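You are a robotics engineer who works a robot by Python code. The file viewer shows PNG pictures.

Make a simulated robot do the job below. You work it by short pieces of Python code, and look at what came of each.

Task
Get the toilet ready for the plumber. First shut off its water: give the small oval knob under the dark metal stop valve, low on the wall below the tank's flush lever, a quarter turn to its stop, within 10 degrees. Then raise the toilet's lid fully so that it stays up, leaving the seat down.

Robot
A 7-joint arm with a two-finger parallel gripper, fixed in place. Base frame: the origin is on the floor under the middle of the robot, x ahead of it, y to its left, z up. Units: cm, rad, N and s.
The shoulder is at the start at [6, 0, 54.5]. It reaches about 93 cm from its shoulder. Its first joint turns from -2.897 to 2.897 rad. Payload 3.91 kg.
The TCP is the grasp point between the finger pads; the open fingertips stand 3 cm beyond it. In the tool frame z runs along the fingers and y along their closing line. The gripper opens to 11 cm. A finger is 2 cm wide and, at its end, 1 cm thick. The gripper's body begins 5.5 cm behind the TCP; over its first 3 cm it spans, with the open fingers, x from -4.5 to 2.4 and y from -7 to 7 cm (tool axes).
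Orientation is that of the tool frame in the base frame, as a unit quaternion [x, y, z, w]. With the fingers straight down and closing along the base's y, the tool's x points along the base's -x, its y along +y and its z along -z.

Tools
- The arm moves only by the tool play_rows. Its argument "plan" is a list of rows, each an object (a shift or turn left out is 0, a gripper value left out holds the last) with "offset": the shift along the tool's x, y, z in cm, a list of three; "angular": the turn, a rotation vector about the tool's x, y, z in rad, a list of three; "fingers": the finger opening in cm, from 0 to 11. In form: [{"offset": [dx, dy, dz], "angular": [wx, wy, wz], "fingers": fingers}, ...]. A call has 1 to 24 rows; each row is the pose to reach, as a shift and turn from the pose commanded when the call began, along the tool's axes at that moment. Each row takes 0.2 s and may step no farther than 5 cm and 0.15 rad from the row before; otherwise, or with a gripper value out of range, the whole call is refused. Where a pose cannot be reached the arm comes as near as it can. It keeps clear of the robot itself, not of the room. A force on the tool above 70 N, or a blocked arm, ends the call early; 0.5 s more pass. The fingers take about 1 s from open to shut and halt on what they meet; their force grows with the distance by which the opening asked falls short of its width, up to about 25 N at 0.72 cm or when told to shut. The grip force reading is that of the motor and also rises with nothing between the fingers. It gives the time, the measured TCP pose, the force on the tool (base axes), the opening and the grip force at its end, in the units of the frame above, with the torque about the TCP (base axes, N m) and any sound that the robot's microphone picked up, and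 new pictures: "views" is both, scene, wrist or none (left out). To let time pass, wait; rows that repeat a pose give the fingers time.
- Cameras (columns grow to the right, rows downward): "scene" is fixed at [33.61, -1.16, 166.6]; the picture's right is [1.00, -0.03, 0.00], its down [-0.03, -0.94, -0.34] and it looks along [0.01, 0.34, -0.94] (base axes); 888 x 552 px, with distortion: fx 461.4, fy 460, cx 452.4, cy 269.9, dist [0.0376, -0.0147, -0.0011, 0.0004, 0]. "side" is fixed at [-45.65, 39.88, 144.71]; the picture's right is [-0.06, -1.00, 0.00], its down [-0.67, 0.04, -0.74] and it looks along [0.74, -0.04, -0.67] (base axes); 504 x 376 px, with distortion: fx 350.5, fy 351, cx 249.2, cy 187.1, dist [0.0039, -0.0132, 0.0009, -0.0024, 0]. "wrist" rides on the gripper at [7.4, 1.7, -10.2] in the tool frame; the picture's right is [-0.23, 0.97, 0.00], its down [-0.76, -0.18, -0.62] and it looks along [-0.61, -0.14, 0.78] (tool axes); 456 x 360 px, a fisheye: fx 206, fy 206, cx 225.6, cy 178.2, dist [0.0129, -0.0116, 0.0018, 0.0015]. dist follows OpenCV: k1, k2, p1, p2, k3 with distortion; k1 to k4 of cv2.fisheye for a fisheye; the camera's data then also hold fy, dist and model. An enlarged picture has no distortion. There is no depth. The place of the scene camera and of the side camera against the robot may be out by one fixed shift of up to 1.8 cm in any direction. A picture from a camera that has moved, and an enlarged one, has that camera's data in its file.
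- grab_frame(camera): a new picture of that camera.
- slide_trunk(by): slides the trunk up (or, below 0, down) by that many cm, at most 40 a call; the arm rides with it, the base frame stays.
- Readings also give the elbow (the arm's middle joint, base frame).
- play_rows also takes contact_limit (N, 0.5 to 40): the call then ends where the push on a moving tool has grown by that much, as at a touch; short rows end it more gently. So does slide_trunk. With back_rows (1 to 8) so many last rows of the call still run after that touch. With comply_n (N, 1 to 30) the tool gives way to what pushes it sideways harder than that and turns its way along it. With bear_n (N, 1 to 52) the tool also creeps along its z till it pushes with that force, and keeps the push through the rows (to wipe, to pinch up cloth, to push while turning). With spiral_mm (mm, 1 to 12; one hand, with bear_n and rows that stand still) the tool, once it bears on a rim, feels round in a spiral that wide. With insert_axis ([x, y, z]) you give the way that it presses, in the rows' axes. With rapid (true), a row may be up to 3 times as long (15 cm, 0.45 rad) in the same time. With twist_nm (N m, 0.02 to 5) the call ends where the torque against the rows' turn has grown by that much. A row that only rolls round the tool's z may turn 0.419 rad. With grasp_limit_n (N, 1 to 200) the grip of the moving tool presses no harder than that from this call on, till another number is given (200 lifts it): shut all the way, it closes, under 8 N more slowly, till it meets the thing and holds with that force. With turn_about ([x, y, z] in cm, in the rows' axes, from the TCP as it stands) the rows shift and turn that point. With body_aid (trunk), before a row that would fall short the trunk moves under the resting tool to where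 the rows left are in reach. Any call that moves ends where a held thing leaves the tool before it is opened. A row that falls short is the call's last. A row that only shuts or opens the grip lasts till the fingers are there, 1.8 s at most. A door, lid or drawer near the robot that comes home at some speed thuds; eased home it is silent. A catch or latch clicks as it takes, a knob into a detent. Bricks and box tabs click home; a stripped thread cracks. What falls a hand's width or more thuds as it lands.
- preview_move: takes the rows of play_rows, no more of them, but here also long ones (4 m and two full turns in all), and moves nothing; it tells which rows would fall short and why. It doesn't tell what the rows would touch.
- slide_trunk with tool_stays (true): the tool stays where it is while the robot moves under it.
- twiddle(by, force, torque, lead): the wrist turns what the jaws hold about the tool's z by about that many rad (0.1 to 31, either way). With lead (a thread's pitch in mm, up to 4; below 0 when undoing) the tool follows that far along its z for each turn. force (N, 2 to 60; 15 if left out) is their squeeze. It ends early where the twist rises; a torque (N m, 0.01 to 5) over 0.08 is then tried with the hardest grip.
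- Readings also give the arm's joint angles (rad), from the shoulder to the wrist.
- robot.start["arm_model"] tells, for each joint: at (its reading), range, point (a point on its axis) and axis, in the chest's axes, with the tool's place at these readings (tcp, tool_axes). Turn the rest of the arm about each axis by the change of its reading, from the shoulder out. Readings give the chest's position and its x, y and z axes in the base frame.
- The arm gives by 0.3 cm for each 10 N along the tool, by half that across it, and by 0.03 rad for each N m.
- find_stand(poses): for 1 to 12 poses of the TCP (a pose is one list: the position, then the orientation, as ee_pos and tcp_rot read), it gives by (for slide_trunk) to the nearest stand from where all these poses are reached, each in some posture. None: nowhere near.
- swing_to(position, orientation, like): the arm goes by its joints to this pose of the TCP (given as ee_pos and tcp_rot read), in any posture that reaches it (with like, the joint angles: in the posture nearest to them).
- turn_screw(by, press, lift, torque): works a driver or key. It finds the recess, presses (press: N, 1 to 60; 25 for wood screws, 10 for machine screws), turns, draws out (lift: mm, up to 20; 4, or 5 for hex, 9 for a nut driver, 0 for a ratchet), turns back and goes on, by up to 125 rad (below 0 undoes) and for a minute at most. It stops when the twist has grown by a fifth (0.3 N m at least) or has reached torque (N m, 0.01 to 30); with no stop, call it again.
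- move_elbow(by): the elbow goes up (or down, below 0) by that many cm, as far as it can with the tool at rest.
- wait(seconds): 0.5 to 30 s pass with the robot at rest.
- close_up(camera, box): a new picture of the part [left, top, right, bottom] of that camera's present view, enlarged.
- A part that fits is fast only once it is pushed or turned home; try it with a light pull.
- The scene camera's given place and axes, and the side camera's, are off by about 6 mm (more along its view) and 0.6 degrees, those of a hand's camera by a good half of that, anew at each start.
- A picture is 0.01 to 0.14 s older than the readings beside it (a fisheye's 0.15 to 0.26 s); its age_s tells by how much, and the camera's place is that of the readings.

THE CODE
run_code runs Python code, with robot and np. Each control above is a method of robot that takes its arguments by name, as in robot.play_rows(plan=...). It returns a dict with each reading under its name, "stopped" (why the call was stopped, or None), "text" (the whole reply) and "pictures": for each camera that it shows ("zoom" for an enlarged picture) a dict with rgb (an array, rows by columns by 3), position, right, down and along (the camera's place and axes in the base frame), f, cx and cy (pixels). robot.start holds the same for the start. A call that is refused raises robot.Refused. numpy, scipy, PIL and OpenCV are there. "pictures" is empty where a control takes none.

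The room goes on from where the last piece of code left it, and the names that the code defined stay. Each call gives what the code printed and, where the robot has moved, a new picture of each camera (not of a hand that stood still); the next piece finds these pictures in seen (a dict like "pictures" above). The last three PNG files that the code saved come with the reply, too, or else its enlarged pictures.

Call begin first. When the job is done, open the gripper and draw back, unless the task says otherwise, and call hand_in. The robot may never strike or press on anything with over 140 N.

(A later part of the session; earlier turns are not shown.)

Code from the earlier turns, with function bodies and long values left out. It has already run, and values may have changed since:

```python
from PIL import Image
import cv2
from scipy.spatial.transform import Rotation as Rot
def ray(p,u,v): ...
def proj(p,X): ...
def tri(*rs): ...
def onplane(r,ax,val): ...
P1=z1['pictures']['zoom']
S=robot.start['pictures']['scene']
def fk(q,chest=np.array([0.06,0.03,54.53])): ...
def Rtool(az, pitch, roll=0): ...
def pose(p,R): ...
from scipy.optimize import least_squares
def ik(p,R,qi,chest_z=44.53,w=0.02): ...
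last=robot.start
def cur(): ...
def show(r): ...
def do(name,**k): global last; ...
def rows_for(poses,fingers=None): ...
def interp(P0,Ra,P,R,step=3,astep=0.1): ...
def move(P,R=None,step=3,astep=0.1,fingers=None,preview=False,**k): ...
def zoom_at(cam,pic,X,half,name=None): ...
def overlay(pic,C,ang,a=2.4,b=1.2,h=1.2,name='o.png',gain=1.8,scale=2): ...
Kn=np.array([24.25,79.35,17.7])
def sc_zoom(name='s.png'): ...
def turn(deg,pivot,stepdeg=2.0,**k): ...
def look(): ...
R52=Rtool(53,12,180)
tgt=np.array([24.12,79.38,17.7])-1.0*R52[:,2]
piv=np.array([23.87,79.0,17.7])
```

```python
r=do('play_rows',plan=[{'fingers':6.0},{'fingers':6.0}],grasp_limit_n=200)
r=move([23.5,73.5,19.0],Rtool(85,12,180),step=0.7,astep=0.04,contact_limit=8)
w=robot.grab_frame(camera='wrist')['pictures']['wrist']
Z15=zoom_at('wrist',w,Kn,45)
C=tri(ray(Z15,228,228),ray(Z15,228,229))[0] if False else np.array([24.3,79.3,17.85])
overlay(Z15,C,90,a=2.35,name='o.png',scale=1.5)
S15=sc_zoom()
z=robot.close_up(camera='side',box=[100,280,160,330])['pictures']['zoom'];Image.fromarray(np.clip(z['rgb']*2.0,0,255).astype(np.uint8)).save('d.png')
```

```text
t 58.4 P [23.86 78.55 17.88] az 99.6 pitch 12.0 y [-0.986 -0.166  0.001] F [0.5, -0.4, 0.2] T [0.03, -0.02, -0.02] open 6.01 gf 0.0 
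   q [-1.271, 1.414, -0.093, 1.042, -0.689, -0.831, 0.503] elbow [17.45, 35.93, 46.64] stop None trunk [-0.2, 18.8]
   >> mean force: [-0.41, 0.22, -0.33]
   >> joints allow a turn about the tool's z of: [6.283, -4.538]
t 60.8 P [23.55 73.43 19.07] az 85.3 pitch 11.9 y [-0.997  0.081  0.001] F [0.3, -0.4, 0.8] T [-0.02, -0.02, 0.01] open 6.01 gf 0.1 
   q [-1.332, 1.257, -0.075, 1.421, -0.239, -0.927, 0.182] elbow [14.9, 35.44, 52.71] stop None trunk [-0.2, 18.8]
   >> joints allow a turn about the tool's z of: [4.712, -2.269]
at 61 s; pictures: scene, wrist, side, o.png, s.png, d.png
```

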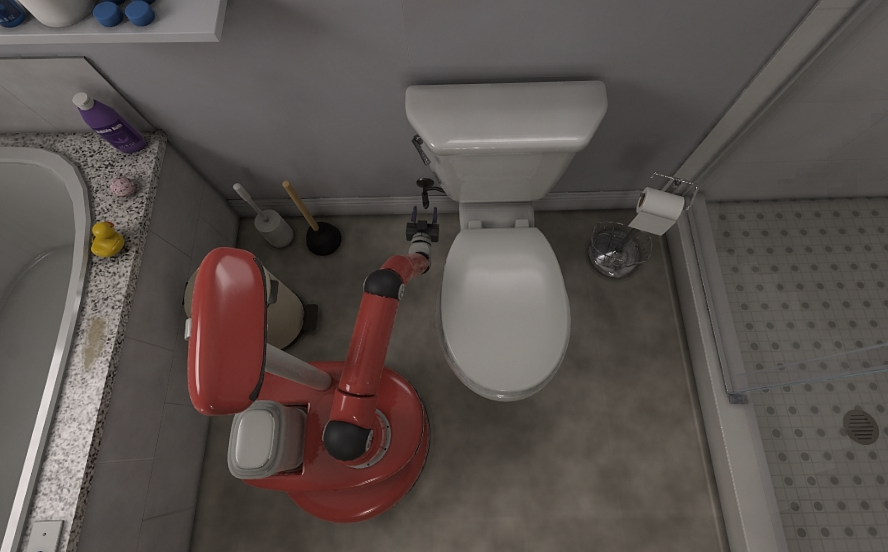

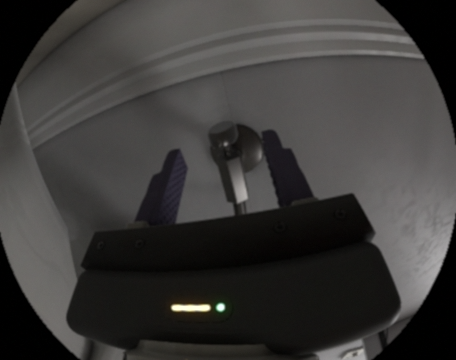

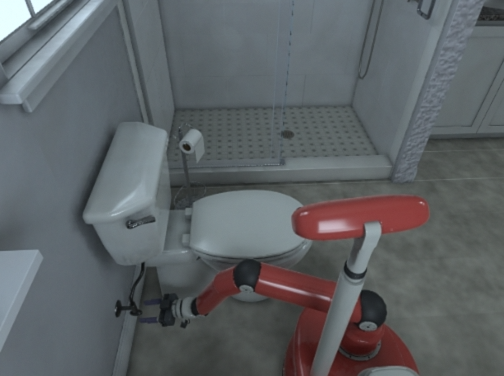

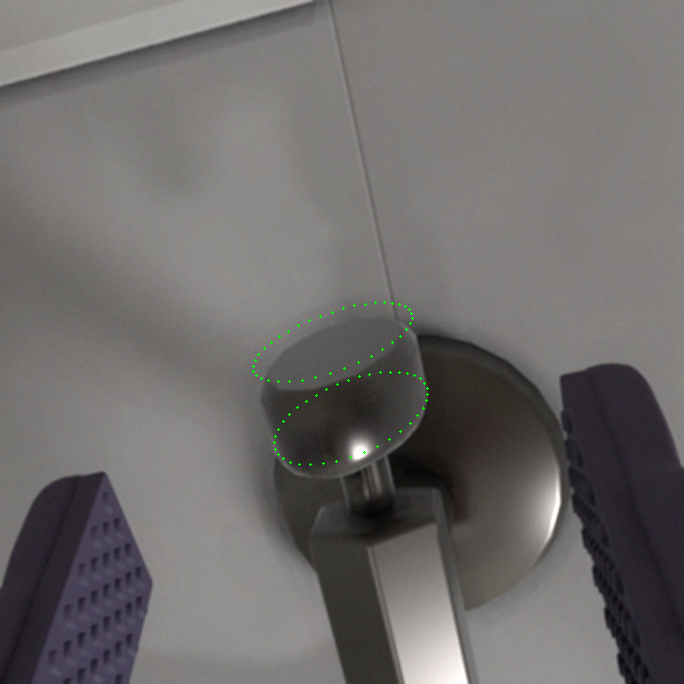

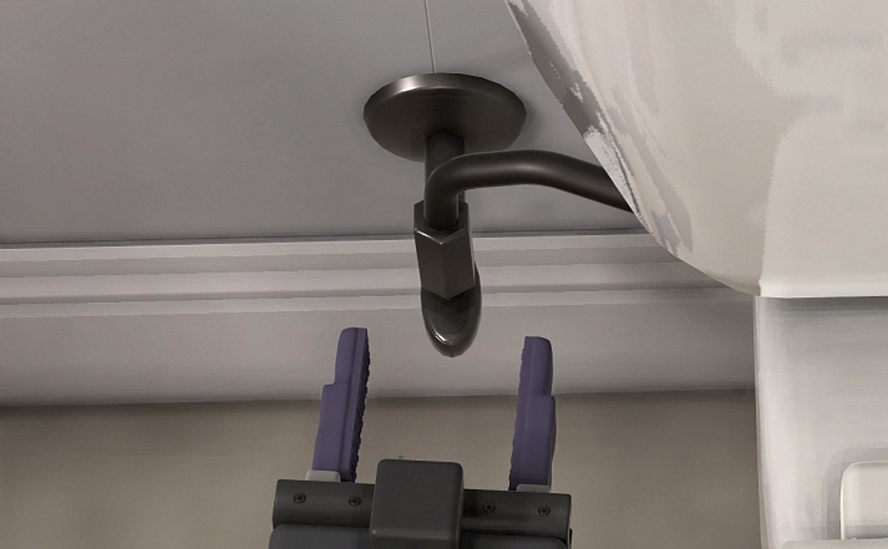

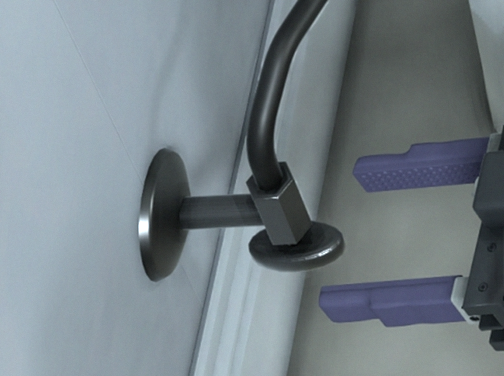

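```python
r=move([17,63,27],Rtool(75,28,180),step=2,astep=0.05)
move([14,52,42],Rtool(50,40,180),preview=True)
r=move([14,52,42],Rtool(50,40,180),step=2,astep=0.05,fingers=11)
```

```text
t 62.9 P [17.11 63.03 26.81] az 74.8 pitch 27.8 y [-0.966  0.259 -0.004] F [0.5, 0.5, -0.7] T [-0.02, 0.0, 0.0] open 6.01 gf 0.0 
   q [-1.536, 0.822, -0.127, 1.962, 0.127, -0.719, 0.051] elbow [7.43, 30.03, 67.51] stop None trunk [-0.2, 18.8]
   >> joints allow a turn about the tool's z of: [5.061, -1.047]
every row is in reach
t 66.3 P [13.6  52.01 41.98] az 49.9 pitch 40.4 y [-0.763  0.646  0.004] F [0.8, 1.0, 0.4] T [0.03, 0.02, 0.01] open 11.0 gf 0.1 
   q [-1.887, 0.311, -0.293, 2.138, 1.6, -0.469, -1.004] elbow [2.37, 14.25, 79.18] stop None trunk [-0.2, 18.8]
   >> joints allow a turn about the tool's z of: [4.014, -1.92]
at 66 s; pictures: scene, wrist, side
```

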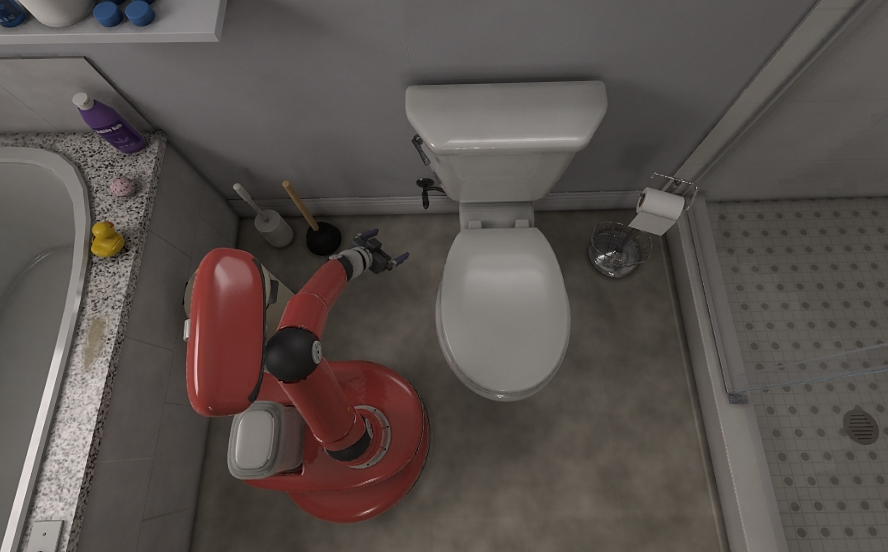

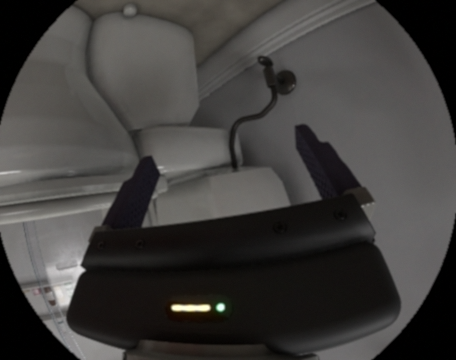

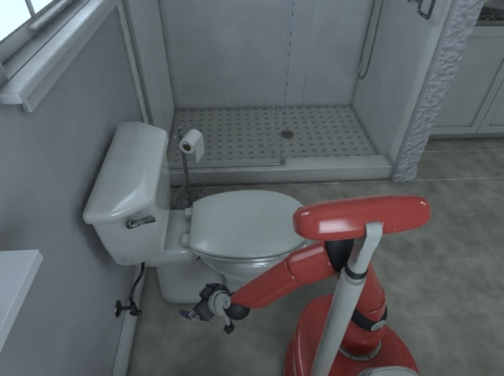

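```python
WA=seen['wrist']
def bright(z,name,g=1.8,flip=False):
    im=np.clip(z['rgb']*g,0,255).astype(np.uint8)
    Image.fromarray(im).save(name)
ZA=robot.close_up(camera='wrist',box=[0,160,110,250])['pictures']['zoom'];bright(ZA,'a.png')
ZD=robot.close_up(camera='side',box=[180,180,260,250])['pictures']['zoom'];bright(ZD,'b.png',1.4)
ZS=robot.close_up(camera='scene',box=[425,320,585,420])['pictures']['zoom'];bright(ZS,'c.png',1.4)
print(WA['position'])
```

```text
[ 4.38 43.56 43.07]
at 66 s; pictures: a.png, b.png, c.png
```

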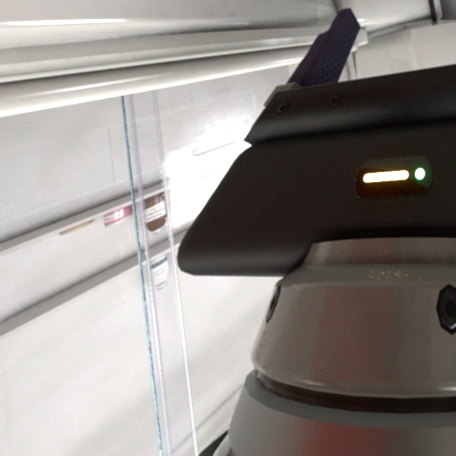

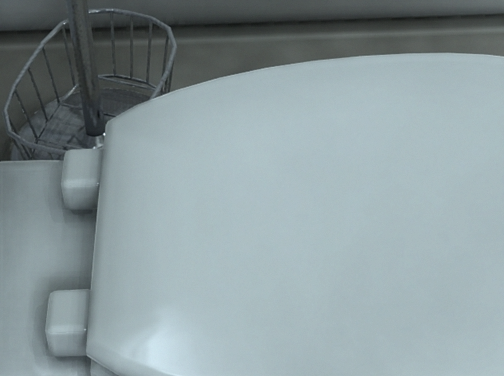

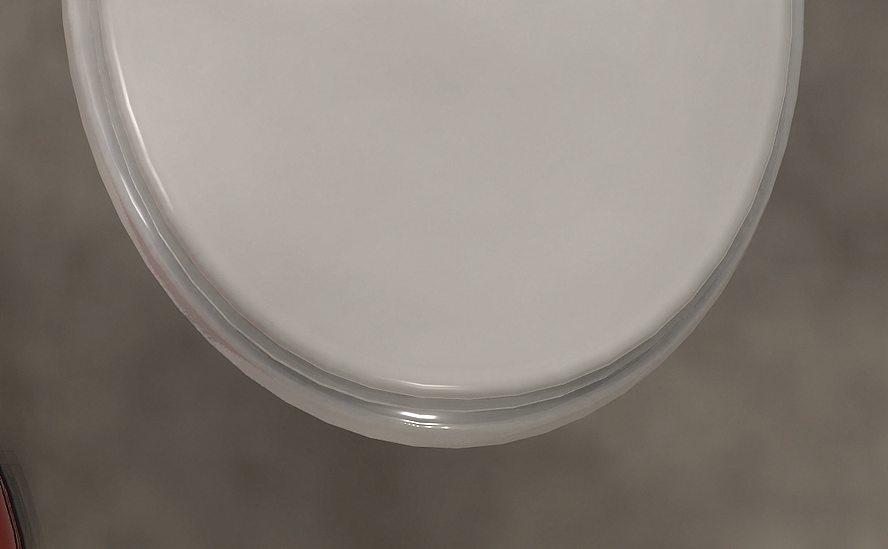

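```python
H=np.array([47.3,58.2,42.5])
def lidpose(phi,r,x,az=0,pitch=0,opt=1,h=0.0):
    # pose in closed-lid frame then rotated about hinge by phi
    R=Rtool(az,pitch,90 if opt==1 else -90)
    P=np.array([x,H[1]-r,H[2]+h])
    Q=Rot.from_rotvec([-np.radians(phi),0,0]).as_matrix()
    return H+Q@(P-H),Q@R
print(Rtool(0,0,90),Rtool(0,0,-90))
for opt in (1,2):
  for qi in ([-1.6,0.5,0,2.3,1.57,-1.5,-1.5 if opt==1 else 1.5],[-1.6,0.5,0,2.3,1.57,-1.5,0.],[-1.6,0.5,0,2.3,-1.57,1.5,0.]):
    q=np.array(qi);print('opt',opt)
    for phi,r,x,cz in [(0,24,27,50),(10,24,30,50),(30,28,30,50),(50,36,33,54),(70,40,35,58),(97,40,35,60)]:
        P,R=lidpose(phi,r,x,0,0,opt)
        q,e,er,pts=ik(P,R,q,cz)
        print(phi,P,q,round(e,2),round(er,2),'elb',pts[3],'wr',pts[5])
```

```text
[[ 0.  0.  1.]
 [-1. -0.  0.]
 [ 0. -1.  0.]] [[ 0.  0.  1.]
 [ 1. -0.  0.]
 [ 0.  1.  0.]]
opt 1
0 [27.  34.2 42.5] [-1.589  0.693 -0.036  2.345  1.564 -1.545 -1.676] 0.0 0.0 elb [ 5.6   26.787 76.441] wr [ 6.5   34.201 42.487]
10 [30.    34.565 46.668] [-1.545  0.572 -0.084  2.349  1.487 -1.504 -1.964] 0.0 0.0 elb [ 6.87  23.401 79.474] wr [ 9.5   34.565 46.655]
30 [30.    33.951 56.5  ] [-1.554  0.286 -0.095  2.354  1.489 -1.494 -2.594] 0.0 0.0 elb [ 6.546 14.127 84.896] wr [ 9.5   33.949 56.488]
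50 [33.    35.06  70.078] [-2.605  0.801 -1.65   2.292  1.571 -0.606 -3.002] 0.93 0.11 elb [-15.051  16.853  80.276] wr [13.123 33.148 68.055]
70 [35.    44.519 80.088] [-2.176  1.522 -2.134  1.814  0.831  0.6   -2.338] 0.0 0.0 elb [-12.575  32.492  61.883] wr [14.5   44.509 80.08 ]
97 [35.    63.075 82.202] [-1.838  1.478 -2.158  0.959  0.646  1.028 -2.326] 0.0 0.0 elb [-0.754 36.583 65.624] wr [14.5   63.062 82.2  ]
opt 1
0 [27.  34.2 42.5] [-1.591  0.693 -0.039  2.345  1.564 -1.544 -1.676] 0.0 0.0 elb [ 5.548 26.788 76.44 ] wr [ 6.5   34.201 42.487]
10 [30.    34.565 46.668] [-1.547  0.572 -0.087  2.349  1.487 -1.502 -1.963] 0.0 0.0 elb [ 6.825 23.405 79.472] wr [ 9.5   34.565 46.655]
30 [30.    33.951 56.5  ] [-1.556  0.286 -0.098  2.354  1.489 -1.493 -2.594] 0.0 0.0 elb [ 6.52  14.13  84.895] wr [ 9.5   33.949 56.488]
50 [33.    35.06  70.078] [-2.605  0.801 -1.65   2.292  1.571 -0.606 -3.002] 0.93 0.11 elb [-15.051  16.853  80.276] wr [13.123 33.148 68.055]
70 [35.    44.519 80.088] [-2.176  1.522 -2.134  1.814  0.831  0.6   -2.338] 0.0 0.0 elb [-12.575  32.492  61.882] wr [14.5   44.509 80.08 ]
97 [35.    63.075 82.202] [-1.838  1.478 -2.158  0.959  0.646  1.028 -2.326] 0.0 0.0 elb [-0.754 36.583 65.624] wr [14.5   63.062 82.2  ]
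opt 1
0 [27.  34.2 42.5] [-1.586  0.692 -0.033  2.345 -1.578  1.547  1.465] 0.0 0.0 elb [ 5.662 26.78  76.449] wr [ 6.5   34.201 42.495]
10 [30.    34.565 46.668] [-1.542  0.572 -0.081  2.349 -1.656  1.506  1.178] 0.0 0.0 elb [ 6.924 23.388 79.482] wr [ 9.5   34.564 46.662]
30 [30.    33.951 56.5  ] [-1.55   0.285 -0.091  2.354 -1.653  1.495  0.547] 0.0 0.0 elb [ 6.576 14.116 84.9  ] wr [ 9.5   33.946 56.495]
50 [33.    35.06  70.078] [-1.512  0.109 -0.133  2.214 -1.69   1.421 -0.112] 0.0 0.0 elb [ 6.899  7.737 90.84 ] wr [12.5   35.051 70.074]
70 [35.    44.519 80.088] [-1.494  0.259 -0.134  1.814 -1.64   1.373 -0.713] 0.0 0.0 elb [ 7.46  13.116 93.262] wr [14.5   44.508 80.086]
97 [35.    63.075 82.202] [-1.471  0.778 -0.074  0.959 -1.543  1.412 -1.528] 0.0 0.0 elb [ 9.119 28.766 84.069] wr [14.5   63.062 82.203]
opt 2
0 [27.  34.2 42.5] [-1.589  0.692 -0.036  2.345  1.564 -1.546  1.465] 0.0 0.0 elb [ 5.606 26.772 76.456] wr [ 6.5   34.199 42.505]
10 [30.    34.565 46.668] [-1.545  0.572 -0.084  2.349  1.486 -1.504  1.178] 0.0 0.0 elb [ 6.875 23.385 79.486] wr [ 9.5   34.566 46.673]
30 [30.    33.951 56.5  ] [-1.553  0.285 -0.095  2.354  1.489 -1.494  0.547] 0.0 0.0 elb [ 6.548 14.116 84.9  ] wr [ 9.5   33.956 56.505]
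50 [33.    35.06  70.078] [-1.515  0.11  -0.136  2.213  1.451 -1.421 -0.113] 0.0 0.0 elb [ 6.889  7.749 90.837] wr [12.5   35.068 70.081]
70 [35.    44.519 80.088] [-1.497  0.26  -0.137  1.813  1.502 -1.372 -0.713] 0.0 0.0 elb [ 7.439 13.139 93.255] wr [14.5   44.53  80.089]
97 [35.    63.075 82.202] [-1.472  0.779 -0.077  0.957  1.6   -1.411 -1.528] 0.0 0.0 elb [ 9.101 28.793 84.04 ] wr [14.5   63.087 82.201]
opt 2
0 [27.  34.2 42.5] [-1.586  0.692 -0.033  2.345  1.563 -1.548  1.465] 0.0 0.0 elb [ 5.668 26.772 76.458] wr [ 6.5   34.199 42.505]
10 [30.    34.565 46.668] [-1.542  0.572 -0.081  2.349  1.486 -1.506  1.177] 0.0 0.0 elb [ 6.929 23.38  79.489] wr [ 9.5   34.566 46.673]
30 [30.    33.951 56.5  ] [-1.55   0.285 -0.091  2.354  1.489 -1.495  0.547] 0.0 0.0 elb [ 6.579 14.113 84.901] wr [ 9.5   33.956 56.505]
50 [33.    35.06  70.078] [-1.512  0.109 -0.132  2.213  1.451 -1.421 -0.113] 0.0 0.0 elb [ 6.901  7.747 90.838] wr [12.5   35.068 70.081]
70 [35.    44.519 80.088] [-1.494  0.26  -0.134  1.813  1.502 -1.373 -0.713] 0.0 0.0 elb [ 7.464 13.133 93.256] wr [14.5   44.53  80.089]
97 [35.    63.075 82.202] [-1.471  0.779 -0.074  0.957  1.598 -1.412 -1.528] 0.0 0.0 elb [ 9.125 28.789 84.041] wr [14.5   63.087 82.201]
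opt 2
0 [27.  34.2 42.5] [-1.592  0.692 -0.039  2.345 -1.577  1.544 -1.677] 0.0 0.0 elb [ 5.544 26.766 76.461] wr [ 6.5   34.199 42.513]
10 [30.    34.565 46.668] [-1.548  0.572 -0.087  2.349 -1.654  1.502 -1.964] 0.0 0.0 elb [ 6.82  23.383 79.489] wr [ 9.5   34.565 46.68 ]
30 [30.    33.951 56.5  ] [-1.556  0.285 -0.098  2.354 -1.652  1.493 -2.595] 0.0 0.0 elb [ 6.517 14.111 84.903] wr [ 9.5   33.953 56.512]
50 [33.    35.06  70.078] [-2.605  0.802 -1.65   2.292 -1.571  0.604 -3.002] 0.94 0.11 elb [-15.072  16.863  80.253] wr [13.124 33.147 68.069]
70 [35.    44.519 80.088] [-2.175  1.522 -2.134  1.813 -2.311 -0.6   -2.338] 0.0 0.0 elb [-12.559  32.501  61.881] wr [14.5   44.529 80.095]
97 [35.    63.075 82.202] [-1.837  1.478 -2.158  0.957 -2.496 -1.029 -2.325] 0.0 0.0 elb [-0.725 36.587 65.633] wr [14.5   63.087 82.204]
at 66 s; pictures: none, as the robot has not moved
```

```python
qn=np.array(last['joint angles']);ch=np.array(last['chest position']);print(ch)
Pt=np.array([21,46,50.]);Rt=Rtool(15,20,90)
qt,e,er,pts=ik(Pt,Rt,np.array([-1.5,0.5,0.2,2.2,-1.6,1.2,1.4]),ch[2]);print(qt,e,er,pts[3],pts[5])
for s in np.linspace(0,1,9):
    P,R,pts=fk(qn+(qt-qn)*s,ch);print(round(s,2),P,R[:,2],R[:,0],pts[3],pts[5])
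```

```text
[ 0.01  0.23 44.63]
[-1.475  0.303  0.21   2.083 -1.475  1.259  0.76 ] 1.0435330220470167e-05 1.0355324412254917e-06 [ 6.551 14.665 79.303] [ 2.391 41.012 57.006]
0.0 [13.573 52.078 42.259] [ 0.491  0.587 -0.644] [-0.419 -0.489 -0.765] [ 2.294 14.678 79.194] [ 3.506 40.054 55.462]
0.12 [ 8.494 54.765 41.978] [ 0.25   0.708 -0.66 ] [-0.32  -0.583 -0.747] [ 2.817 14.804 79.192] [ 3.349 40.244 55.503]
0.25 [ 3.808 54.267 40.481] [ 0.029  0.675 -0.737] [-0.192 -0.72  -0.667] [ 3.344 14.901 79.194] [ 3.195 40.422 55.587]
0.38 [ 1.375 51.314 38.324] [-0.082  0.523 -0.848] [-0.028 -0.852 -0.523] [ 3.873 14.969 79.201] [ 3.044 40.587 55.714]
0.5 [ 2.205 47.375 36.501] [-0.034  0.324 -0.946] [ 0.135 -0.936 -0.325] [ 4.402 15.007 79.213] [ 2.895 40.739 55.885]
0.62 [ 6.127 44.11  36.139] [ 0.164  0.157 -0.974] [ 0.241 -0.964 -0.115] [ 4.931 15.015 79.229] [ 2.751 40.878 56.1  ]
0.75 [11.851 42.75  38.142] [ 0.45   0.085 -0.889] [ 0.265 -0.963  0.042] [ 5.459 14.994 79.249] [ 2.61  41.004 56.358]
0.88 [17.433 43.655 42.876] [ 0.73   0.124 -0.673] [ 0.244 -0.966  0.087] [ 5.982 14.944 79.274] [ 2.473 41.116 56.66 ]
1.0 [20.95 46.2  50.  ] [ 0.908  0.243 -0.342] [ 0.259 -0.966  0.   ] [ 6.501 14.865 79.303] [ 2.341 41.212 57.006]
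at 66 s; pictures: none, as the robot has not moved
```

```python
r=do('swing_to',position=[float(v) for v in Pt],orientation=pose(Pt,Rt)[3:],like=[float(v) for v in qt])
WB=robot.grab_frame(camera='wrist')['pictures']['wrist']
move([21,39,44],Rtool(8,3,90),preview=True)
```

```text
t 70.8 P [21.02 46.01 49.87] az 15.1 pitch 20.1 y [-0.331 -0.093 -0.939] F [0.2, 0.2, -0.7] T [0.03, -0.03, -0.03] open 11.0 gf 0.0 
   q [-1.497, 0.293, 0.185, 2.087, -1.473, 1.251, 0.757] elbow [6.49, 14.09, 79.19] stop None trunk [-0.2, 18.8]
every row is in reach
at 71 s; pictures: scene, wrist, side
```

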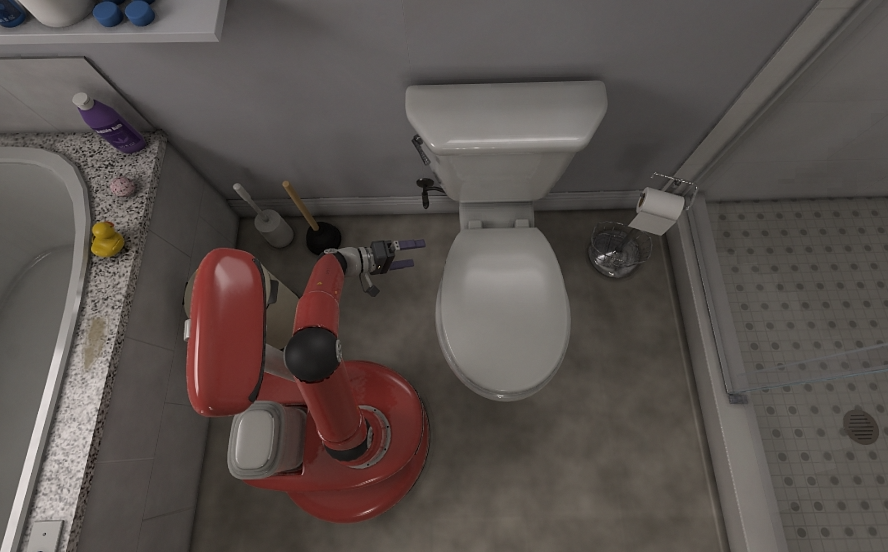

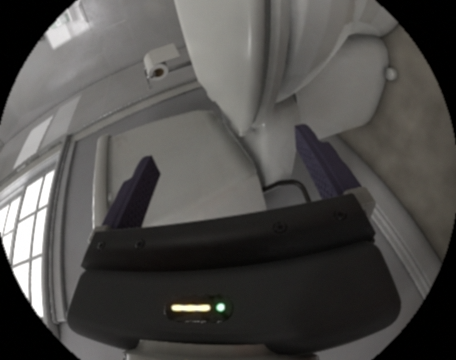

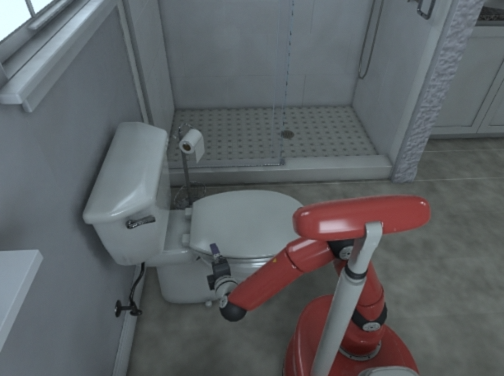

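```python
def zoomc(X,half,cam='wrist',pic=None):
    if pic is None: pic=robot.grab_frame(camera=cam)['pictures'][cam]
    u,v=proj(pic,X)[0];Hh,Wd=pic['rgb'].shape[:2]
    box=[int(max(0,u-half)),int(max(0,v-half)),int(min(Wd,u+half)),int(min(Hh,v+half))]
    return robot.close_up(camera=cam,box=box)['pictures']['zoom']
ZB1=zoomc([36,56,43],35,pic=WB)
r=move([21,38,44.5],Rtool(5,3,90),step=1.5,astep=0.05)
WC=robot.grab_frame(camera='wrist')['pictures']['wrist']
ZC1=zoomc([36,56,43],35,pic=WC);ZC2=zoomc([30,36,43],35,pic=WC)
bright(ZB1,'a.png',1.4);bright(ZC1,'b.png',1.4);bright(ZC2,'c.png',1.4)
print(WC['position'])
```

```text
t 72.6 P [20.98 38.05 44.6 ] az 5.1 pitch 2.9 y [-0.051 -0.001 -0.999] F [0.6, 0.1, -0.4] T [0.01, 0.0, 0.03] open 11.0 gf 0.0 
   q [-1.593, 0.468, 0.141, 2.299, -1.518, 1.604, 1.201] elbow [5.05, 20.19, 76.49] stop None trunk [-0.2, 18.8]
   >> joints allow a turn about the tool's z of: [1.745, -4.189]
[11.47 29.74 43.38]
at 73 s; pictures: scene, wrist, side, a.png, b.png, c.png
```

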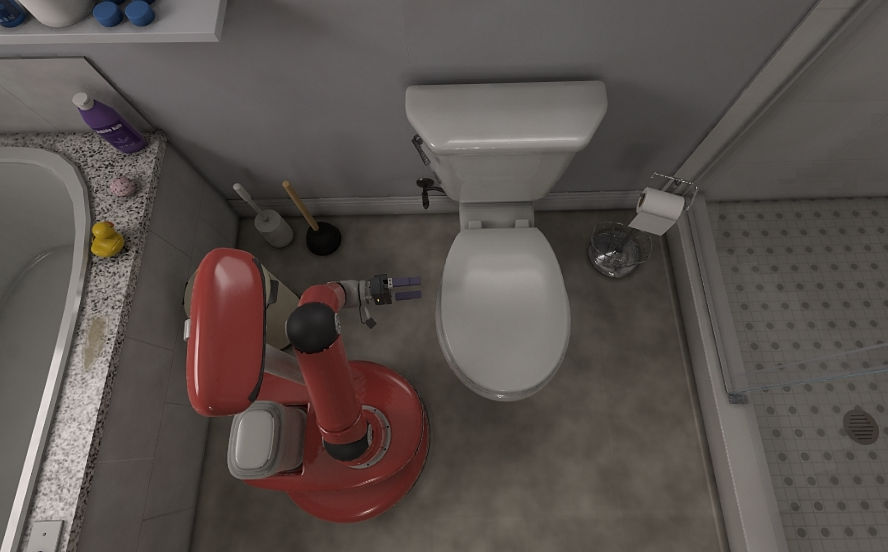

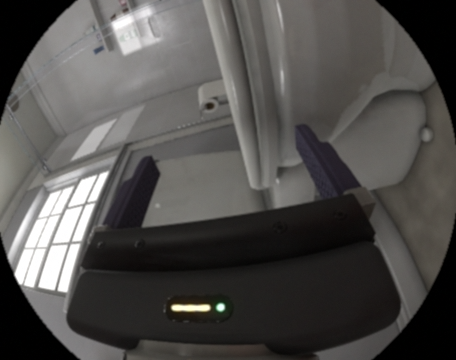

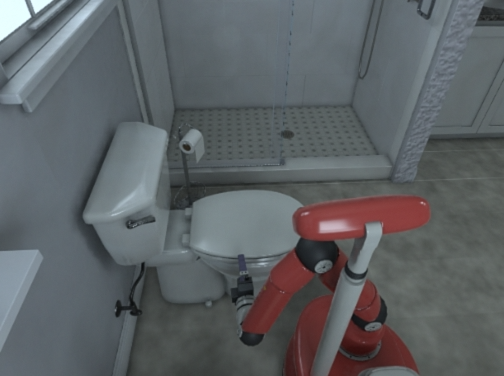

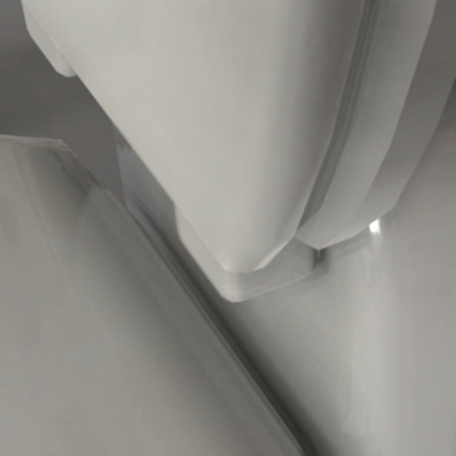

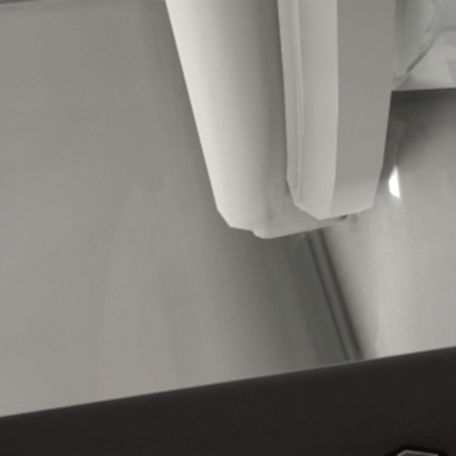

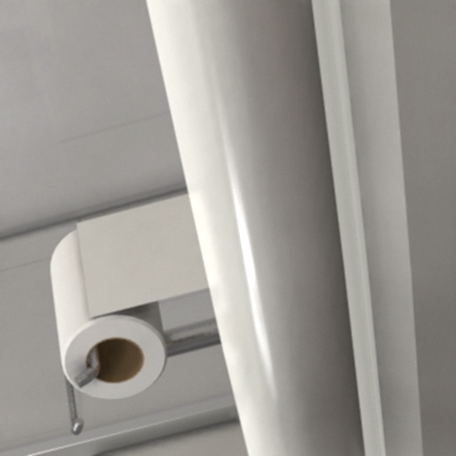

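```python
def virt(pics,target,f=900,size=(900,500),gain=1.4,name='v.png',marks=None):
    o=np.array(pics[0]['position']);a=np.array(target)-o;a/=np.linalg.norm(a)
    rt=np.cross(a,[0,0,1]);rt/=np.linalg.norm(rt);dn=np.cross(a,rt)
    V={'position':o,'right':rt,'down':dn,'along':a,'f':f,'cx':size[0]/2,'cy':size[1]/2}
    uu,vv=np.meshgrid(np.arange(size[0]),np.arange(size[1]))
    d=((uu-V['cx'])/f)[...,None]*rt+((vv-V['cy'])/f)[...,None]*dn+a
    out=np.zeros((size[1],size[0],3),np.uint8)
    for p in pics:
        c=np.stack([d@p['right'],d@p['down'],d@p['along']],-1)
        if p.get('model')=='fisheye':
            uv=proj(p,(o+d.reshape(-1,3)*10)).reshape(size[1],size[0],2);u=uv[...,0];v=uv[...,1];ok=np.ones_like(u,bool)
        else:
            u=p['cx']+p['f']*c[...,0]/c[...,2];v=p['cy']+p['f']*c[...,1]/c[...,2];ok=c[...,2]>0
        ok&=(u>=0)&(v>=0)&(u<p['rgb'].shape[1]-1)&(v<p['rgb'].shape[0]-1)
        im=cv2.remap(p['rgb'],u.astype(np.float32),v.astype(np.float32),cv2.INTER_CUBIC)
        out[ok]=im[ok]
    out=np.clip(out*gain,0,255).astype(np.uint8)
    if marks is not None:
        for X,lab in marks:
            u,v=proj(V,X)[0];cv2.circle(out,(int(u),int(v)),2,(255,0,0),-1)
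            if lab:cv2.putText(out,lab,(int(u)+4,int(v)+4),0,0.4,(255,0,0))
    V['rgb']=out
    if name:Image.fromarray(out).save(name)
    return V
tiles=[zoomc(X,40,pic=WC) for X in ([36,56,42],[32,46,42],[30,38,42],[30,31,42])]
print([(t['f'],t['along']) for t in tiles])
VC=virt([WC]+tiles,[31,44,42.5],f=1100,size=(1100,520),marks=[([30,36,z],str(z)) for z in range(38,47)])
```

```text
[(1112.2, array([0.732, 0.674, 0.102])), (1105.5, array([0.732, 0.674, 0.102])), (975.6, array([0.732, 0.674, 0.102])), (721.6, array([0.732, 0.674, 0.102]))]
at 73 s; pictures: v.png
```

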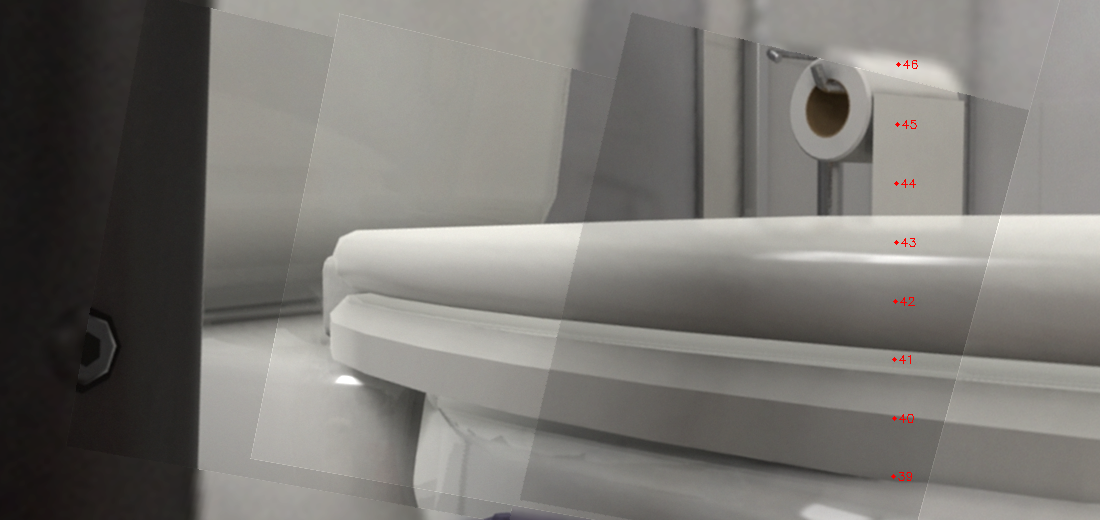

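```python
move([22,36,42.7],Rtool(-18,0,90),preview=True)
r=move([22,36,42.7],Rtool(-18,0,90),step=1.5,astep=0.05)
WD=robot.grab_frame(camera='wrist')['pictures']['wrist']
tiles=[zoomc(X,40,pic=WD) for X in ([36,56,42],[32,46,42],[30,38,42],[30,31,42],[30,26,42])]
tiles2=[robot.close_up(camera='wrist',box=[190,0,270,60])['pictures']['zoom']]
VD=virt([WD]+tiles,[31,44,42],f=1100,size=(1100,420),marks=[([30,36,z],str(z)) for z in range(38,47)],name='a.png')
VD2=virt([WD]+tiles+tiles2,[40,13,42],f=900,size=(900,420),name='b.png')
print(WD['position'])
```

```text
every row is in reach
t 74.9 P [22.07 36.   42.68] az -18.4 pitch 0.0 y [-0.001 -0.003 -1.   ] F [0.4, 0.0, -0.5] T [-0.01, -0.01, -0.04] open 11.0 gf 0.0 
   q [-1.571, 0.625, 0.098, 2.101, -1.222, 1.777, 1.201] elbow [5.61, 25.25, 72.96] stop None trunk [-0.2, 18.8]
   >> joints allow a turn about the tool's z of: [1.745, -4.189]
[10.11 32.22 41.01]
at 75 s; pictures: scene, wrist, side, a.png, b.png
```

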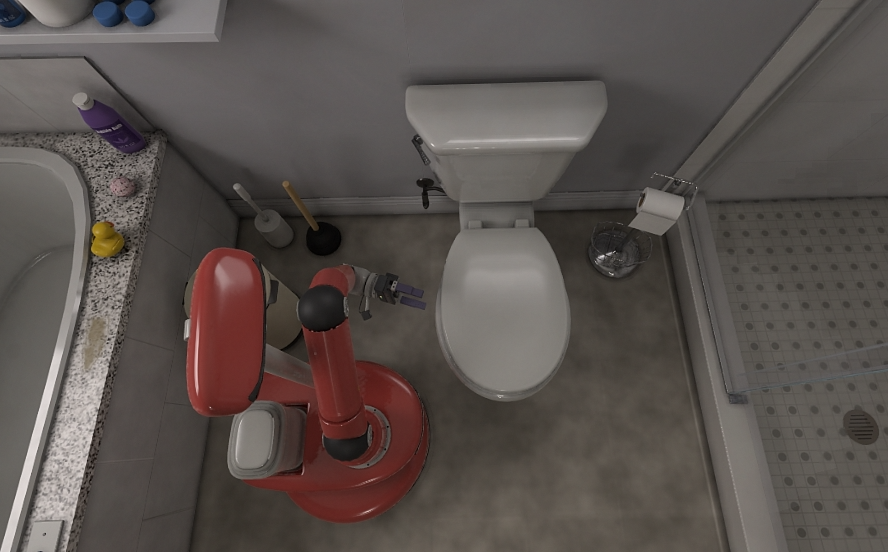

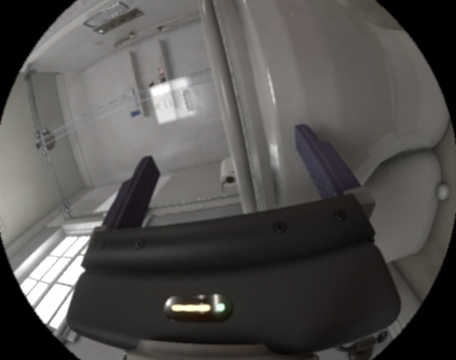

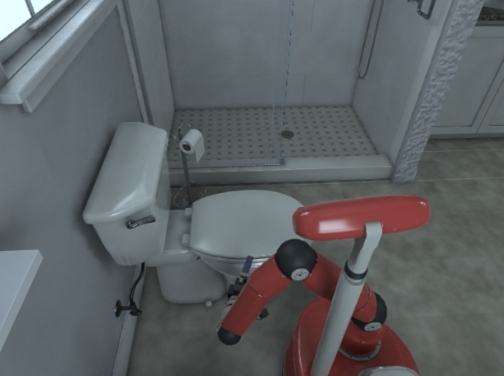

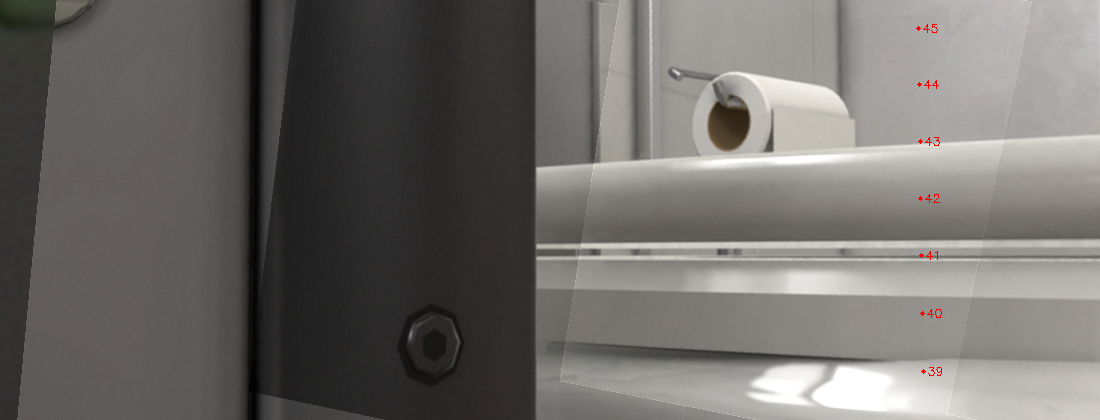

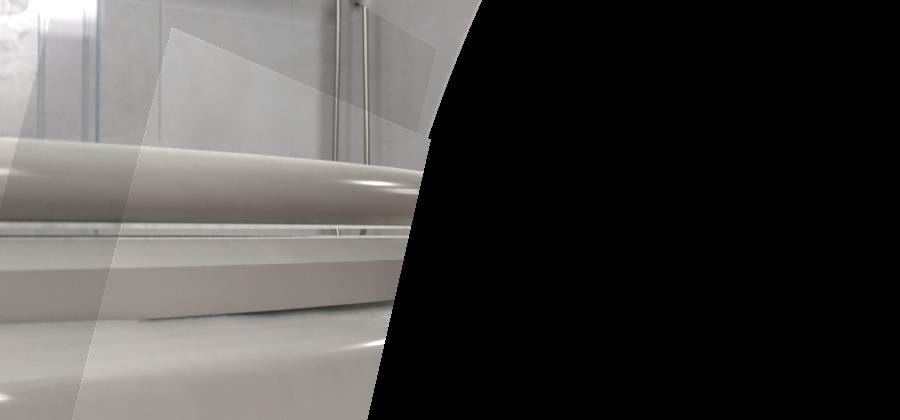

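```python
ZS2=robot.close_up(camera='scene',box=[385,265,485,335])['pictures']['zoom']
im=np.clip(ZS2['rgb']*1.4,0,255).astype(np.uint8).copy()
P0,Rc=cur()
tips=[P0+Rc@np.array([x,y,3]) for y in(-6.0,5.5) for x in(-1,1)]
for X in tips:
    u,v=proj(ZS2,X)[0];print(X,u,v);cv2.circle(im,(int(u),int(v)),2,(255,0,0),-1)
Image.fromarray(im).save('a.png')
ZS3=robot.close_up(camera='scene',box=[400,190,610,410])['pictures']['zoom'];bright(ZS3,'b.png',1.4)
print(ZS2['f'],ZS3['rgb'].shape)
```

```text
[25.241 36.021 48.675] 305.96307150530157 212.26852778218847
[24.611 34.123 48.682] 287.4686128509259 266.0411232232949
[25.224 35.989 37.175] 327.57698670748897 305.7424721381381
[24.595 34.091 37.182] 310.6837260677238 355.6385715867785
3612.7 (549, 888, 3)
at 75 s; pictures: a.png, b.png
```

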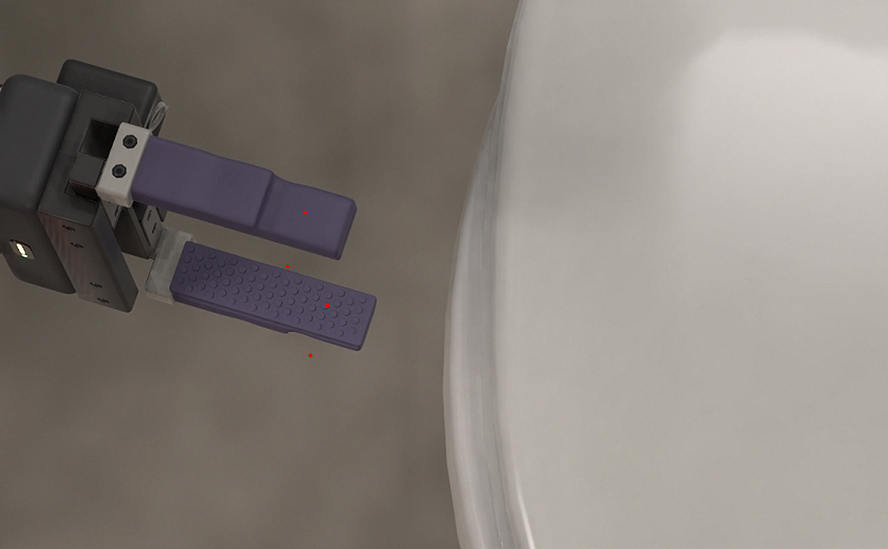

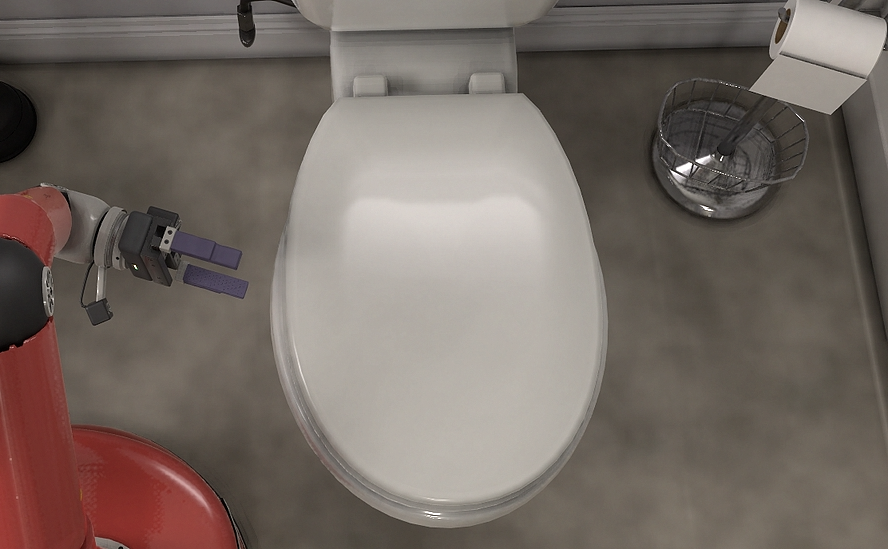

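```python
def adj(p,x):
    Q=Rot.from_rotvec(x[3:]).as_matrix();q=dict(p)
    q['position']=p['position']+x[:3]
    for k in('right','down','along'):q[k]=Q@p[k]
    return q
obs=[(ZS2,tips[0],(356,201)),(ZS2,tips[1],(339,259)),(ZS2,tips[2],(377,296)),(ZS2,tips[3],(361,349)),(P1,[24.15,79.25,17.75],(393.5,428)),(P1,[24.15,79.25,17.75],(393.5,428))]
def f(x):
    return np.r_[np.concatenate([(proj(adj(p,x),X)[0]-uv)/p['f']*130/0.1 for p,X,uv in obs]),x[:3]/1.2,x[3:]/0.008]
xs=least_squares(f,np.zeros(6)).x;print(xs,f(xs))
A2=adj(ZS2,xs);A3=adj(ZS3,xs);SA=adj(S,xs)
print('lid left edge')
for px in [(521,10),(508,100),(498,200),(494,300),(496,400),(505,490)]:print(px,onplane(ray(A2,*px),2,42.1))
print('seat?',[onplane(ray(A2,*px),2,40) for px in [(485,200),(480,300),(482,400)]])
print('bowl',onplane(ray(A2,444,370),2,37))
outl=[(338,97),(318,130),(300,175),(289,225),(285,275),(286,325),(294,375),(311,420),(336,458),(370,487),(405,501),(440,506)]
OUT=np.array([onplane(ray(A3,*px),2,42.1) for px in outl]);print(OUT)
print('back right',onplane(ray(A3,524,93),2,42.5),'hinge blocks',[onplane(ray(A3,*px),2,42.6) for px in [(370,77),(370,96),(487,74),(487,93)]])
print('lid back corner (wrist)',tri(ray(ZB1,228,270),ray(ZC1,219,211)), 'hinge block corner',tri(ray(ZB1,232,302),ray(ZC1,254,235)))
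```

```text
[-0.851 -0.154 -0.265 -0.     0.007  0.001] [ 0.376  0.821 -0.086 -0.688 -0.05   0.504 -0.304 -0.603 -0.012 -0.013 -0.012 -0.013 -0.709 -0.128 -0.221 -0.044  0.925  0.126]
lid left edge
(521, 10) [30.889 45.376 42.1  ]
(508, 100) [30.344 41.892 42.1  ]
(498, 200) [29.91  38.088 42.1  ]
(494, 300) [29.699 34.354 42.1  ]
(496, 400) [29.704 30.687 42.1  ]
(505, 490) [29.96 27.44 42.1 ]
seat? [array([29.386, 38.768, 40.   ]), array([29.14 , 34.971, 40.   ]), array([29.149, 31.242, 40.   ])]
bowl [27.681 33.191 37.   ]
[[36.285 57.086 42.1  ]
 [33.794 52.889 42.1  ]
 [31.554 47.277 42.1  ]
 [30.165 41.197 42.1  ]
 [29.604 35.282 42.1  ]
 [29.613 29.533 42.1  ]
 [30.384 23.937 42.1  ]
 [32.109 19.014 42.1  ]
 [34.66  14.928 42.1  ]
 [38.138 11.83  42.1  ]
 [41.741 10.301 42.1  ]
 [45.372  9.695 42.1  ]]
back right [58.295 56.768 42.5  ] hinge blocks [array([40.166, 59.357, 42.6  ]), array([40.059, 56.869, 42.6  ]), array([54.1  , 59.339, 42.6  ]), array([53.906, 56.85 , 42.6  ])]
lid back corner (wrist) (array([36.784, 56.811, 42.898]), [0.48, 0.48]) hinge block corner (array([38.807, 60.063, 41.991]), [0.31, 0.31])
at 75 s; pictures: none, as the robot has not moved
```

```python
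wd=4.4
def tcp_from_corner(C,R,w=None):
    w=wd if w is None else w
    return np.array(C,float)-3*R[:,2]-w/2*R[:,1]
def corner():
    P,R=cur();return P+3*R[:,2]+last['opening']/2*R[:,1]
R25=Rtool(0,25,90)
T=tcp_from_corner([28.2,33,41.3],R25);print(T)
r=move(T-[2,0,-0.5],R25,step=1.5,astep=0.06,fingers=wd)
r=move(T,R25,step=0.5,contact_limit=5)
print(corner())
def lookw(X=None,half=40,f=1500,name='a.png',marks=None,gain=1.4):
    w=robot.grab_frame(camera='wrist')['pictures']['wrist']
    X=corner() if X is None else X
    z=zoomc(X,half,pic=w)
    return virt([w,z],X,f=f,size=(700,520),name=name,marks=marks,gain=gain)
def looks(X=None,half=22,name='b.png'):
    X=corner() if X is None else X
    u,v=proj(SA,X)[0]
    z=robot.close_up(camera='scene',box=[int(u-half*1.6),int(v-half),int(u+half*1.6),int(v+half)])['pictures']['zoom'];bright(z,name,1.4);return adj(z,xs)
C=corner()
V=lookw(marks=[(C+[0,1,0],''),(C+[0,-1,0],''),([30.1,33,41.1],'g')]);looks();
```

```text
[26.411 33.    44.562]
t 77.0 P [24.34 32.82 44.94] az 0.1 pitch 24.7 y [-0.418 -0.    -0.908] F [-0.7, -0.2, -1.0] T [0.0, -0.02, 0.02] open 4.4 gf 0.1 
   q [-1.408, 0.19, 0.182, 2.382, -1.337, 1.244, 0.965] elbow [7.22, 10.42, 80.83] stop None trunk [-0.2, 18.8]
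   >> joints allow a turn about the tool's z of: [1.92, -3.84]
t 78.5 P [26.46 32.96 44.79] az 0.2 pitch 25.2 y [-0.425 -0.001 -0.905] F [-0.5, 0.3, -0.3] T [-0.04, 0.04, -0.01] open 4.4 gf 0.1 
   q [-1.37, 0.199, 0.157, 2.375, -1.381, 1.203, 0.956] elbow [7.63, 11.09, 80.53] stop None trunk [-0.2, 18.8]
   >> joints allow a turn about the tool's z of: [1.92, -3.84]
[28.239 32.97  41.523]
at 79 s; pictures: scene, wrist, side, a.png, b.png
```

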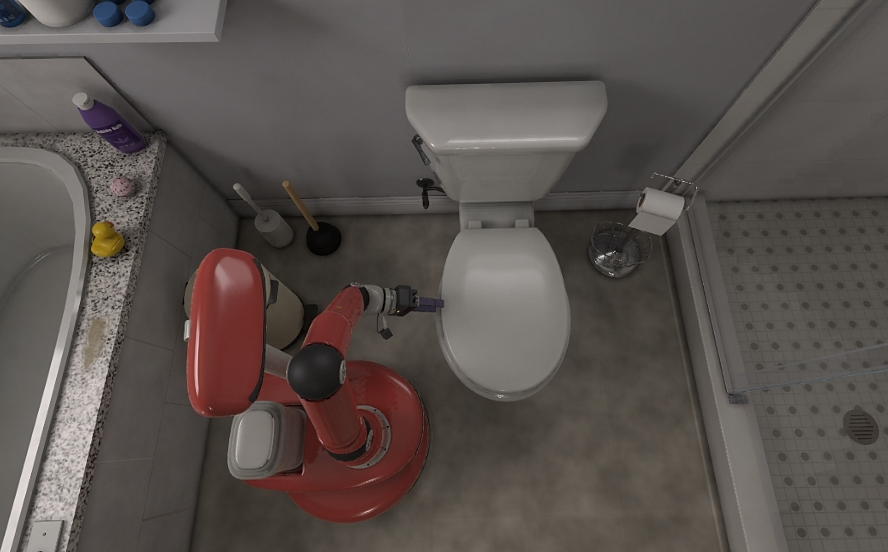

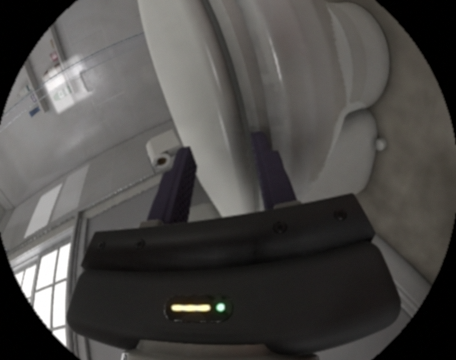

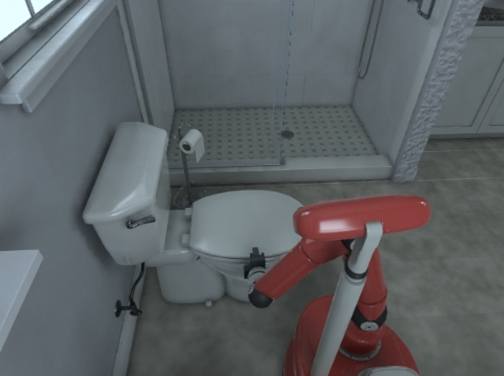

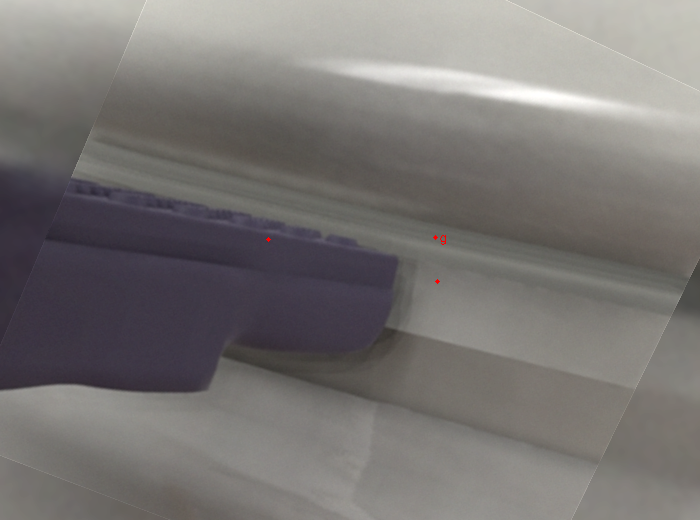

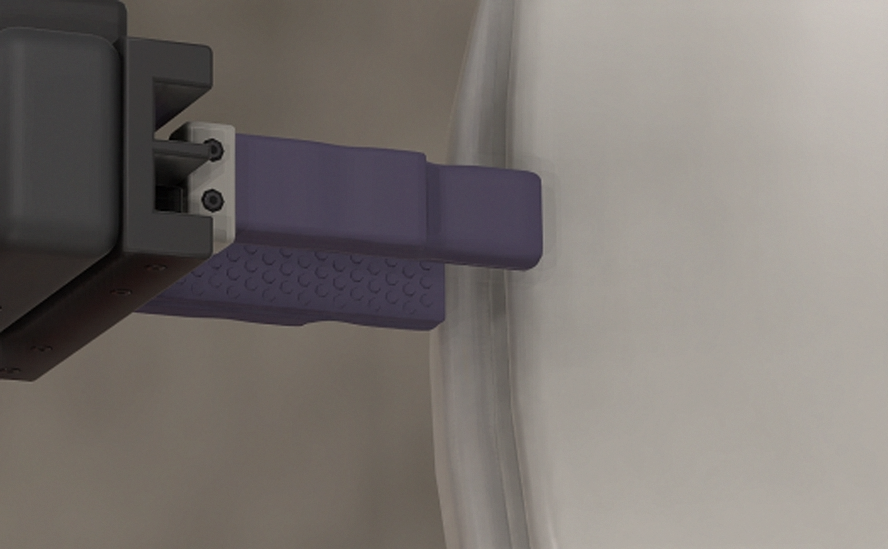

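```python
def shift(d,step=0.2,**k):
    P,R=cur();return move(P+np.array(d,float),R,step=step,**k)
r=shift([0.3,0,41.1-corner()[2]],0.2);print(corner())
r=shift([2.0,0,0],0.1,contact_limit=4);print(corner())
r=do('wait',seconds=0.6)
C=corner()
V=lookw(marks=[(C+[0,1,0],''),(C+[0,-1,0],'')]);looks();
```

```text
t 79.4 P [26.67 33.03 44.47] az 0.2 pitch 25.3 y [-0.427 -0.002 -0.904] F [-0.7, 0.3, 0.1] T [0.0, 0.03, 0.03] open 4.4 gf 0.1 
   q [-1.367, 0.209, 0.152, 2.377, -1.393, 1.196, 0.969] elbow [8.03, 11.52, 80.34] stop None trunk [-0.2, 18.8]
   >> joints allow a turn about the tool's z of: [1.92, -3.84]
[28.445 33.035 41.2  ]
t 82.1 P [27.47 33.2  44.38] az 0.1 pitch 25.4 y [-0.428 -0.004 -0.904] F [-1.1, -1.6, 2.0] T [-0.04, 0.02, -0.02] open 4.42 gf 0.0 
   q [-1.351, 0.213, 0.143, 2.372, -1.41, 1.182, 0.962] elbow [7.99, 11.07, 80.58] stop stopped in row 11: the force on the tool changed by as much as was asked; the commanded pose now lies on the row's line, as far along as the tool got trunk [-0.1, 18.9]
   >> joints allow a turn about the tool's z of: [1.92, -3.84]
   >> stopped in row 11: the force on the tool changed by as much as was asked; the commanded pose now lies on the row's line, as far along as the tool got
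[29.234 33.199 41.098]
t 82.7 P [27.46 33.21 44.37] az 0.1 pitch 25.2 y [-0.426 -0.004 -0.905] F [-0.6, -1.2, 1.5] T [-0.03, 0.01, -0.05] open 4.42 gf 0.0 
   q [-1.351, 0.213, 0.143, 2.372, -1.41, 1.183, 0.962] elbow [7.99, 11.07, 80.58] stop None trunk [-0.1, 18.9]
   >> mean force: [-0.9, -1.21, 2.03]
at 83 s; pictures: scene, wrist, side, a.png, b.png
```

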